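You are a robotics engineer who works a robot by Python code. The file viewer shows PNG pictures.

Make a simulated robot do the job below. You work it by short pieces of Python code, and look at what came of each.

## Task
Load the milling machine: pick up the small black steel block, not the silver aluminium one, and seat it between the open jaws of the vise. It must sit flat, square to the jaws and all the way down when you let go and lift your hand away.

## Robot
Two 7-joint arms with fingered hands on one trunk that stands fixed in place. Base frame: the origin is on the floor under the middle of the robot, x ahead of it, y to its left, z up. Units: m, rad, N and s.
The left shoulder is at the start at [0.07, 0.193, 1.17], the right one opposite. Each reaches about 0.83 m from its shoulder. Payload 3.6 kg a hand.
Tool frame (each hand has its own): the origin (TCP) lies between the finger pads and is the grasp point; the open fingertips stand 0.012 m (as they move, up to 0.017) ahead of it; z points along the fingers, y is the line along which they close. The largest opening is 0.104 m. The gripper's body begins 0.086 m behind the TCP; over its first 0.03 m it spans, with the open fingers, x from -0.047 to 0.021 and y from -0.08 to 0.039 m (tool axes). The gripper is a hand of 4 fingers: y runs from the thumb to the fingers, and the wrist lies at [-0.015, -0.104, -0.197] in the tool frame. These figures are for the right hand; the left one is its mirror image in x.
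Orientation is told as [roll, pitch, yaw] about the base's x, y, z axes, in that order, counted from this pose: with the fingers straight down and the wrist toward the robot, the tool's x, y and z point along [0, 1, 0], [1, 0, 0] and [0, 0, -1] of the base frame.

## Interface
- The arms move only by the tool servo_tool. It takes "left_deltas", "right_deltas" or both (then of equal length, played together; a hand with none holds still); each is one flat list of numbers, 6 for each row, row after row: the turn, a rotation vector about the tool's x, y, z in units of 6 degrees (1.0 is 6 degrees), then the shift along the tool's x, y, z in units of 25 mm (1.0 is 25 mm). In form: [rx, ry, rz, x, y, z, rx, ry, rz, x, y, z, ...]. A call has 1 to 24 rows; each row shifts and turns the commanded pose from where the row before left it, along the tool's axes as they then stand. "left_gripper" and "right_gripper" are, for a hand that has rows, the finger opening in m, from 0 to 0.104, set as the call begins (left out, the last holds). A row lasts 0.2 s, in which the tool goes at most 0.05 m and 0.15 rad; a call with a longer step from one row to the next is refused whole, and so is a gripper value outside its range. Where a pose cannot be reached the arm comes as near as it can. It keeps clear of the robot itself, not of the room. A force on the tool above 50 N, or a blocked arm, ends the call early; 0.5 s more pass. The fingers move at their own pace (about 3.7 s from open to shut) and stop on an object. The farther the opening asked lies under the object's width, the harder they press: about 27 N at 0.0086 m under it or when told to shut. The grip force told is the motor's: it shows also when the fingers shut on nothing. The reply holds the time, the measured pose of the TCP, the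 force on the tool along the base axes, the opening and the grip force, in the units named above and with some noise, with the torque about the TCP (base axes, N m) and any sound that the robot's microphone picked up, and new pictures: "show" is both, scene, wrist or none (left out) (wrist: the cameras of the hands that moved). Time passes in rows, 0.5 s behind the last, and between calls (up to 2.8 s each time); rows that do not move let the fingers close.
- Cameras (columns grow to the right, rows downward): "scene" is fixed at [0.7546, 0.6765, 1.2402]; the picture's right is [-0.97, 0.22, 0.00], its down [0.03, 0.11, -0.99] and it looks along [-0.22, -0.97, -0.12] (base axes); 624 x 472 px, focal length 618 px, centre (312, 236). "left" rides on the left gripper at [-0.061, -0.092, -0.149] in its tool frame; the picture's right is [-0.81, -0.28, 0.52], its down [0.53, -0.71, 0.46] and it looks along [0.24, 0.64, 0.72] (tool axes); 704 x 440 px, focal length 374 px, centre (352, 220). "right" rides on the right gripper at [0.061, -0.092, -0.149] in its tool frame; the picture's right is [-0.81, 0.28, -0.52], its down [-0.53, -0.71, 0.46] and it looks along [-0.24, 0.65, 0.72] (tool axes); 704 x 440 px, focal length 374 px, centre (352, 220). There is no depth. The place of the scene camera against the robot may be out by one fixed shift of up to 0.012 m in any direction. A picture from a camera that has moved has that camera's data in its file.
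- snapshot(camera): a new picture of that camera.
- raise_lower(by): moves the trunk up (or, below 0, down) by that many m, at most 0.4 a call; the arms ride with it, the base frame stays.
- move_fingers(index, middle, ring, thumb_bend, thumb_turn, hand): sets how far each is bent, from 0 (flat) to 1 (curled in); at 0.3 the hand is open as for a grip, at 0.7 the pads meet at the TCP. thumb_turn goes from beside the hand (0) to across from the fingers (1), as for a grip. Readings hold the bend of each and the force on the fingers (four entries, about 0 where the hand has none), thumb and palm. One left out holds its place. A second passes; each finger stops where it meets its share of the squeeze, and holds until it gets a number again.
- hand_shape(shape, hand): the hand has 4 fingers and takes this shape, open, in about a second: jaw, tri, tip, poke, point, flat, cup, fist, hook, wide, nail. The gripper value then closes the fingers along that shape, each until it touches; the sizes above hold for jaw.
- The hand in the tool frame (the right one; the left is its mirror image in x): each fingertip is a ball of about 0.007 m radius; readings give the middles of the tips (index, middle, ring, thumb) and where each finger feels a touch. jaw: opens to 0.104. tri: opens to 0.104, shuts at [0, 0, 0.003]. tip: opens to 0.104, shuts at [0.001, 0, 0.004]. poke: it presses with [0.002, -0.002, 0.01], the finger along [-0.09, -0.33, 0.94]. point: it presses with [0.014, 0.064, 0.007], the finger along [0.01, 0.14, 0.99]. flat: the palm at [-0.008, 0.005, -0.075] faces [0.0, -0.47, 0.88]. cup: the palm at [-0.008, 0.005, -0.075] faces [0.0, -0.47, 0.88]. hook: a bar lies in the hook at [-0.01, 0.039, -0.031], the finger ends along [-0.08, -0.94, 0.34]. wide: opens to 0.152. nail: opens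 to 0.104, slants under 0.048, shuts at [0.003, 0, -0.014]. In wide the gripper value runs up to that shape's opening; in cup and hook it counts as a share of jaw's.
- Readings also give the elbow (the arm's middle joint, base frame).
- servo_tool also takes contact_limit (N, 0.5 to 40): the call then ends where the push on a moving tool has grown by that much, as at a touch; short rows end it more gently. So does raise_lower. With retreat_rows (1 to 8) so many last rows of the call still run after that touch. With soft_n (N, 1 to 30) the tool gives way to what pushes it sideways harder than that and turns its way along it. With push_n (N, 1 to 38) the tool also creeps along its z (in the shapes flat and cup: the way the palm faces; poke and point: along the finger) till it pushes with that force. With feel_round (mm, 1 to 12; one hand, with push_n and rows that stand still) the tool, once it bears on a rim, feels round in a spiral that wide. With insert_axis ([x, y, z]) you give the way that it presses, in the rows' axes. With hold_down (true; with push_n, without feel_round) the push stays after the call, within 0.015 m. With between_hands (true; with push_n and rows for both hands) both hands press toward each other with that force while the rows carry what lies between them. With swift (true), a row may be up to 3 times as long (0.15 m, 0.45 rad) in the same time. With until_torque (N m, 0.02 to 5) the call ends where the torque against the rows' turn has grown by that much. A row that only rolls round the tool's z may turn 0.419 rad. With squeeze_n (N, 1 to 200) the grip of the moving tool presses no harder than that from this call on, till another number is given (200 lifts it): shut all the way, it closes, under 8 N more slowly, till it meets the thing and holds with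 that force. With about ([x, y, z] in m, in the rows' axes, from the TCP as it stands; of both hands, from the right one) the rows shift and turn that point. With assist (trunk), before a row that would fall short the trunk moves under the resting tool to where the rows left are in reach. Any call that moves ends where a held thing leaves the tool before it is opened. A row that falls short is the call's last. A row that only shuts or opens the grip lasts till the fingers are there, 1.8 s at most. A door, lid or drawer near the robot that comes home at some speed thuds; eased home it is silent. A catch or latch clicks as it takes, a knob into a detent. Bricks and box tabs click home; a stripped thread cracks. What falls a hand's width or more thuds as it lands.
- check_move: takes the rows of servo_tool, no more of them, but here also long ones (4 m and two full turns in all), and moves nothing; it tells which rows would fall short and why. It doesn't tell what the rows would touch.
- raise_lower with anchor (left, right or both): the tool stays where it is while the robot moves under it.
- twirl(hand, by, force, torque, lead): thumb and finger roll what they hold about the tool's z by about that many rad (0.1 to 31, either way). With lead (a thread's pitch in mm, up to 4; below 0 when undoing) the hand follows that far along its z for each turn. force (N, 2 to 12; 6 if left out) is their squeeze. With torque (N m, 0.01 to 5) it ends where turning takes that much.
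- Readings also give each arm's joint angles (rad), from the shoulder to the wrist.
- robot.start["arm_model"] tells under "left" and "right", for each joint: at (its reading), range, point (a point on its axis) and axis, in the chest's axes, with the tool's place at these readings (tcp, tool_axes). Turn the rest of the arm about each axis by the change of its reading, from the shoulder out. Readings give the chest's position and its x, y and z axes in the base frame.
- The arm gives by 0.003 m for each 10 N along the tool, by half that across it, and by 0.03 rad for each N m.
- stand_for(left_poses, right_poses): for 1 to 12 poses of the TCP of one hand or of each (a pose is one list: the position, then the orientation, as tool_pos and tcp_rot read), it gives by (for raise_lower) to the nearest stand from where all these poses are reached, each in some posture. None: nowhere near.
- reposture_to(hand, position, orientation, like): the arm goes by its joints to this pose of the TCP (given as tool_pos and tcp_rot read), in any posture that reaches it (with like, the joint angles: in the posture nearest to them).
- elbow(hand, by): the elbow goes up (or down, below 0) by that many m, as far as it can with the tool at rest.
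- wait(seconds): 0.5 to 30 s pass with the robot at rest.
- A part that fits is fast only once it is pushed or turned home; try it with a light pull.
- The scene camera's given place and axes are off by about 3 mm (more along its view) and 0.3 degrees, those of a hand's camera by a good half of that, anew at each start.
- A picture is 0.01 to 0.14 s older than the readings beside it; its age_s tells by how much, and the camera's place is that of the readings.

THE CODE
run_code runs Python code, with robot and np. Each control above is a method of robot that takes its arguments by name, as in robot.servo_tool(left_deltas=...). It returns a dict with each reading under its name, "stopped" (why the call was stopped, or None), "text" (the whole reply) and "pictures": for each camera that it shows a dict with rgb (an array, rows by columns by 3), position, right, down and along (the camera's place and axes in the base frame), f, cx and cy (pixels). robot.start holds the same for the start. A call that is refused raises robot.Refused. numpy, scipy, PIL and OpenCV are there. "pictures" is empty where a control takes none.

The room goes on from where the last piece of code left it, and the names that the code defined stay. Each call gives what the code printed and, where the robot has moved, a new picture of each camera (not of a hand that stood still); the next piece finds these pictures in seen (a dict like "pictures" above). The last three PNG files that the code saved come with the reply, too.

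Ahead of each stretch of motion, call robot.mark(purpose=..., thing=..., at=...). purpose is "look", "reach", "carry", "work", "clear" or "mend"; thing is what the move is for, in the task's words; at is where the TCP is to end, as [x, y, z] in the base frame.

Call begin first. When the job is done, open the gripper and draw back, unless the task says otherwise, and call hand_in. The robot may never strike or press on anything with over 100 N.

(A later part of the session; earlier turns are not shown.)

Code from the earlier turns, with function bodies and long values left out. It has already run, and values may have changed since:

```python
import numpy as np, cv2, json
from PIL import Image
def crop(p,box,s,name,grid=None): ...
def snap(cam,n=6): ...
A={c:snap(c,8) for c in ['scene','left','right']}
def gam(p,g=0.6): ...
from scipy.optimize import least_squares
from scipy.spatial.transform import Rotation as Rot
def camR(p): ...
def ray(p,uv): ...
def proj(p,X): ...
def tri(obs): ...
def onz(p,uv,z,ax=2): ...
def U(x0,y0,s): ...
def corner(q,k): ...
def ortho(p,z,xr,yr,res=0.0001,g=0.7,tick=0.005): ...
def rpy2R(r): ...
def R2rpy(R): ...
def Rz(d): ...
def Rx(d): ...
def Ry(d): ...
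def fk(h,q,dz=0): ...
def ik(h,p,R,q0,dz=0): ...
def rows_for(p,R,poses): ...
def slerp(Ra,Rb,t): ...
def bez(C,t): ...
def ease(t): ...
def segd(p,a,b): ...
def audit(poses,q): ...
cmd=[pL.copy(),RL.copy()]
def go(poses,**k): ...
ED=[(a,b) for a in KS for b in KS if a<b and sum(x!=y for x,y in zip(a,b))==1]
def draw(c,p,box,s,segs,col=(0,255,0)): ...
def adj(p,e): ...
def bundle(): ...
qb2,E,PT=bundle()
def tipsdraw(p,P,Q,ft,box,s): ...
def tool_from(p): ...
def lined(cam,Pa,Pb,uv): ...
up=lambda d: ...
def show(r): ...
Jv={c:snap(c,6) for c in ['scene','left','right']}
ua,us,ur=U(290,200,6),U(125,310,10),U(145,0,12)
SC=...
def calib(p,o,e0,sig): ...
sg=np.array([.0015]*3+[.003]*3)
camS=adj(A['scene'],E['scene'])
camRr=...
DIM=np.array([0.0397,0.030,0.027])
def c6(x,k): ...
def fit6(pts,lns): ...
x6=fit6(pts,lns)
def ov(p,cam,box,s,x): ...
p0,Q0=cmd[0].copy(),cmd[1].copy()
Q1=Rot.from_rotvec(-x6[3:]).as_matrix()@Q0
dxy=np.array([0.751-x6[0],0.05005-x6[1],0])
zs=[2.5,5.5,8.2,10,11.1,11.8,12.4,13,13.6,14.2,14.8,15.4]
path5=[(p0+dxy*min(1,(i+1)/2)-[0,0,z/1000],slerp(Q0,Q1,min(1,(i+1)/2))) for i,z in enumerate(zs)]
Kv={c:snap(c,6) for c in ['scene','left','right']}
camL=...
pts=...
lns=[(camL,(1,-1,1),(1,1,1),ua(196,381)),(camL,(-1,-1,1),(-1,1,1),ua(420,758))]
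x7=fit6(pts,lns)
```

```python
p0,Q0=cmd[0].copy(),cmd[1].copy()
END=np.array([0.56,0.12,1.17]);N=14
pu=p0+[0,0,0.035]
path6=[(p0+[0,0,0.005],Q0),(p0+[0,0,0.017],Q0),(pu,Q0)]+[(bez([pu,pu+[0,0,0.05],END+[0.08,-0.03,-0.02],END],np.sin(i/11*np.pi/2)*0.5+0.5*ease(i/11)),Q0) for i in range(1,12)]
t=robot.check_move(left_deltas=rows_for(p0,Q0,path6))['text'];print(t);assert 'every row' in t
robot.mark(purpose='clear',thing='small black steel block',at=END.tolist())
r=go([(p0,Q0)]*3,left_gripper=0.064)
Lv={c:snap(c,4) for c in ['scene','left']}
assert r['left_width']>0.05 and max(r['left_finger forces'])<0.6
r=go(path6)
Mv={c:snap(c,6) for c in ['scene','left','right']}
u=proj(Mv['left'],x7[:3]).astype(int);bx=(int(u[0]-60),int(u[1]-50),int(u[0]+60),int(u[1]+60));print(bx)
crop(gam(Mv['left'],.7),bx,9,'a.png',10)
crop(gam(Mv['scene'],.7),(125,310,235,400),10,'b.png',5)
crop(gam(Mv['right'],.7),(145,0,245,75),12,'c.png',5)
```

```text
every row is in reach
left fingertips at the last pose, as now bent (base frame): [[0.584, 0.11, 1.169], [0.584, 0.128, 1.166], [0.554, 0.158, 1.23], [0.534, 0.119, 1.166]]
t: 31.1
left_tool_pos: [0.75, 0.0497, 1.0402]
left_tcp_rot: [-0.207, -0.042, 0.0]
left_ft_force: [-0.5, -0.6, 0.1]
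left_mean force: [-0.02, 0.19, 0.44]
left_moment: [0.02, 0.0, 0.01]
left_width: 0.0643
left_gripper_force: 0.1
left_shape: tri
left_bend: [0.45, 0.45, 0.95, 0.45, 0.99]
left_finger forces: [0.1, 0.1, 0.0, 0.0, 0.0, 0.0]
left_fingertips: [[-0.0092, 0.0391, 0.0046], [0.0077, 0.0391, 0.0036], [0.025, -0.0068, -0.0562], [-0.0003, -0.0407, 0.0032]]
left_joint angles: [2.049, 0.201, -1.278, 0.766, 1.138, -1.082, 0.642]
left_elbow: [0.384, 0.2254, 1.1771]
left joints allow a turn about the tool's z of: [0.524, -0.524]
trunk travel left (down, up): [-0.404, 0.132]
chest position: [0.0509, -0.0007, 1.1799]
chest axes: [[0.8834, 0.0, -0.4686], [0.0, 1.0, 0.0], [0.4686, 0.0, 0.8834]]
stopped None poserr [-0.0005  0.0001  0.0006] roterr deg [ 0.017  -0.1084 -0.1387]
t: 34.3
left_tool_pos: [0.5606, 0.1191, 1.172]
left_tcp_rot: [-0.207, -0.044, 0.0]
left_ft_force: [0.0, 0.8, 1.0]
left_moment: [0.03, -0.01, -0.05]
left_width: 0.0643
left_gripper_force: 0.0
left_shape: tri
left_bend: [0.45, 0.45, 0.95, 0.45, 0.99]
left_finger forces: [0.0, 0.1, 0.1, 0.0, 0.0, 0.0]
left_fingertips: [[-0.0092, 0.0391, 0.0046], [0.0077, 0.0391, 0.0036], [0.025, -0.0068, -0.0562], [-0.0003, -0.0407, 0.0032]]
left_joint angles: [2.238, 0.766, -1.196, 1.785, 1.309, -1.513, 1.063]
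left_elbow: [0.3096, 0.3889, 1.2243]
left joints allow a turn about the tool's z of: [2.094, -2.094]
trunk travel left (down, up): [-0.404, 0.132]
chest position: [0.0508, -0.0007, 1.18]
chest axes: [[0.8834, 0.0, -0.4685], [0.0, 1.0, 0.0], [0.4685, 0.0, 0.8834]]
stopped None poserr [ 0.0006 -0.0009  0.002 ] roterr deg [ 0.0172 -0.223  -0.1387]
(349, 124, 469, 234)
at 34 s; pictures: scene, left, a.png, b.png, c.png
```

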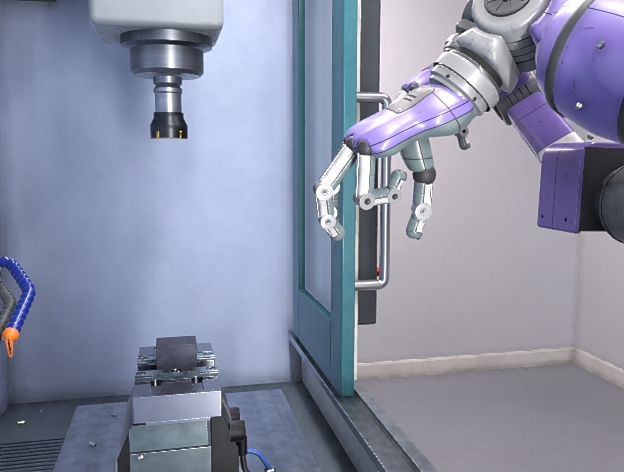

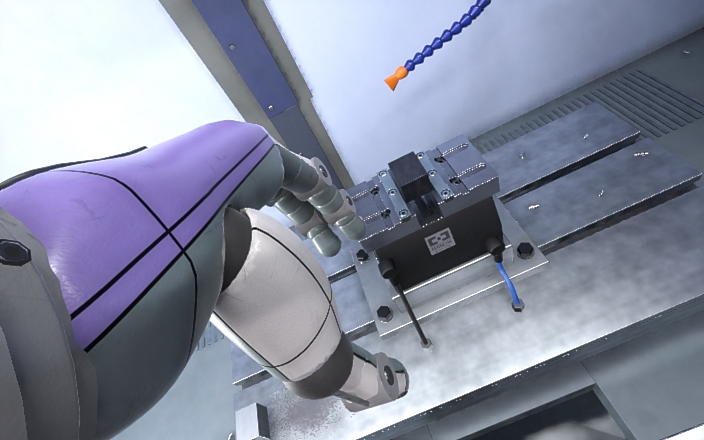

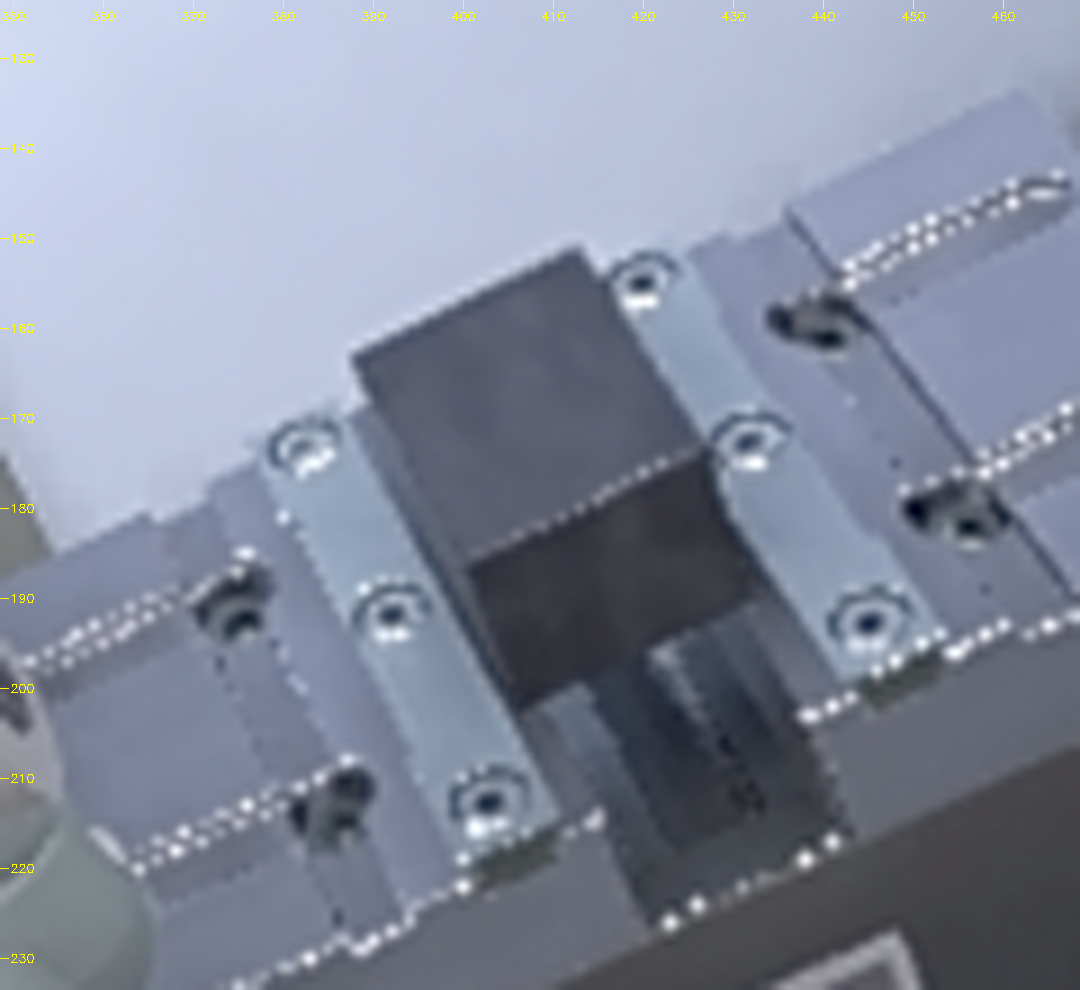

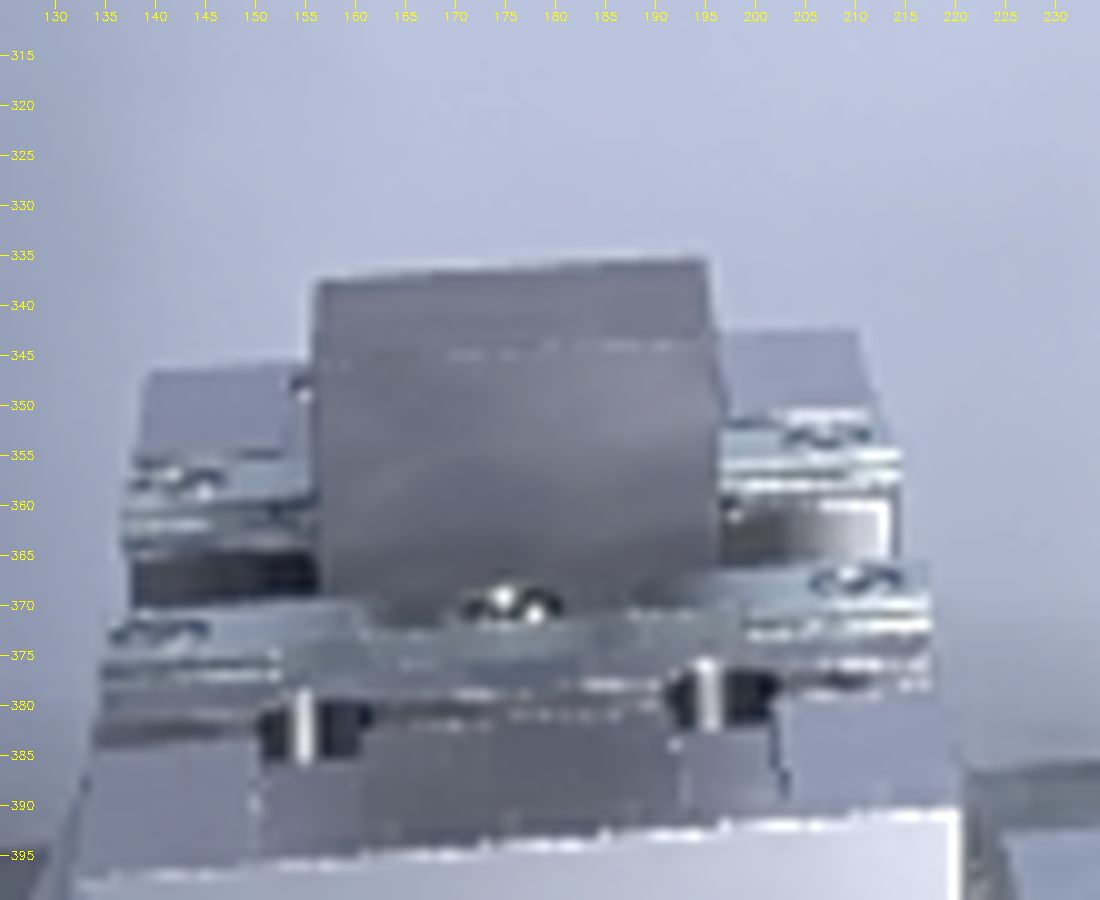

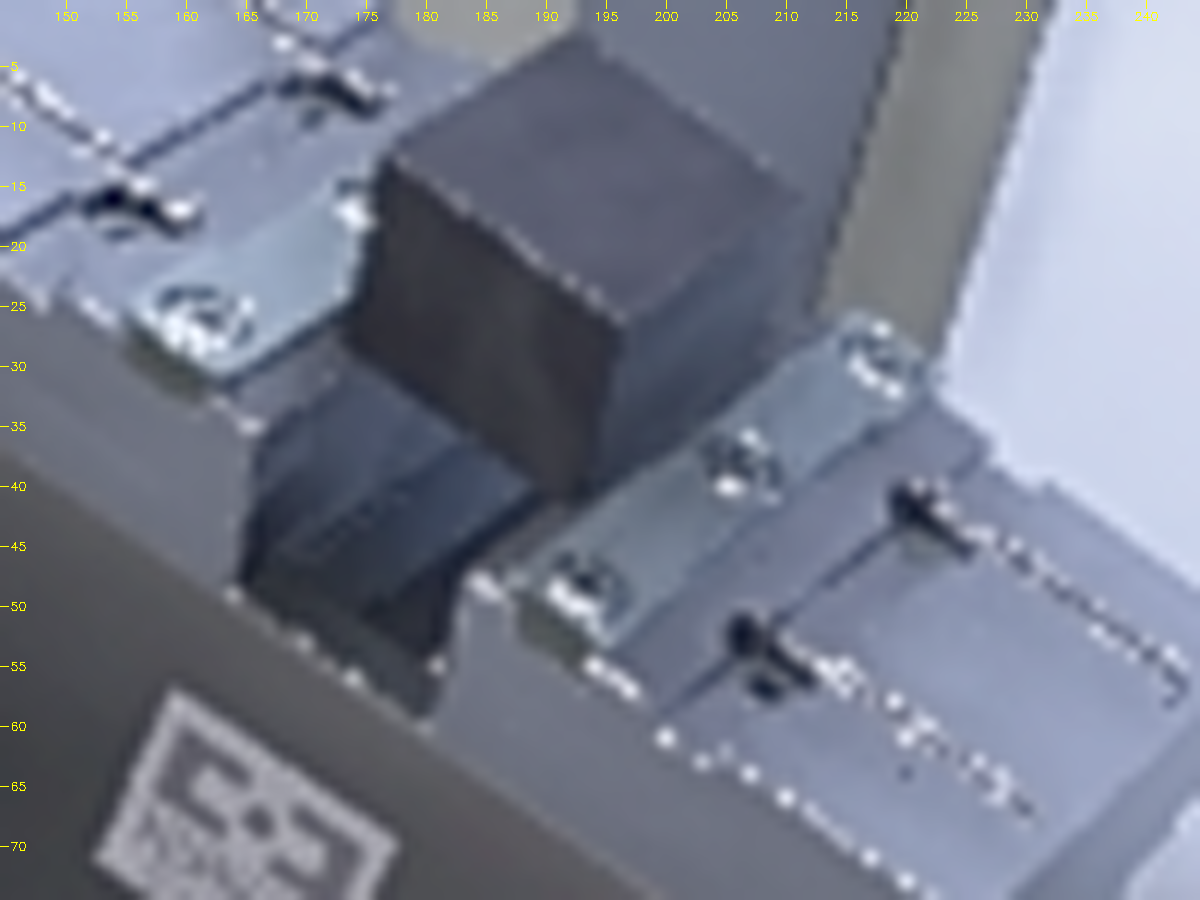

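```python
um=U(349,124,9)
camL=calib(Mv['left'],{'sR_far':um(642,280),'sR_mid':um(751,441),'sR_near':um(870,621),'sL_near':um(489,800),'sL_mid':um(392,613),'sL_far':um(304,447)},E['left'],sg)
pts=[(camL,(1,-1,1),um(580,245)),(camL,(1,1,1),um(349,357)),(camL,(-1,-1,1),um(707,445)),(camL,(-1,1,1),um(466,563)),(camL,(-1,-1,-1),um(760,598)),(camL,(-1,1,-1),um(524,714)),
(camS,(-1,-1,1),us(705,258)),(camS,(-1,1,1),us(719,341)),(camS,(1,1,1),us(311,368)),(camS,(1,-1,1),us(315,282)),
(camRr,(-1,-1,1),ur(620,322)),(camRr,(1,-1,1),ur(802,197)),(camRr,(1,1,1),ur(572,32)),(camRr,(-1,1,1),ur(385,152)),(camRr,(-1,1,-1),ur(343,342))]
x8=fit6(pts,[]);print('bottom',x8[2]-0.0135)
```

```text
calib [-0.0007 -0.0016  0.0015  0.0031 -0.0002  0.0008] [-0.7 -0.5  0.1  0.4 -0.6  0.1  0.2  0.4 -0.3  0.2  0.1 -0.  -0.  -0.  -0.2 -0.1 -0.  -0.6]
[0.7502 0.0501 1.0399] [-0.5066  0.0205 -0.0158] [-0.1  0.1  0.3  0.1  0.4  0.1  0.   0.2 -0.   0.4  0.3 -0.1 -0.4 -0.3 -0.5 -0.2 -0.4 -0.3 -0.2 -0.2  0.1  0.1 -0.1 -0.  -0.1 -0.2 -0.7 -0.3 -0.5
  0.6]
bottom 1.0263738282292694
at 34 s; pictures: none, as the robot has not moved
```

Request:
hand_in()

```text
Handed in.
```

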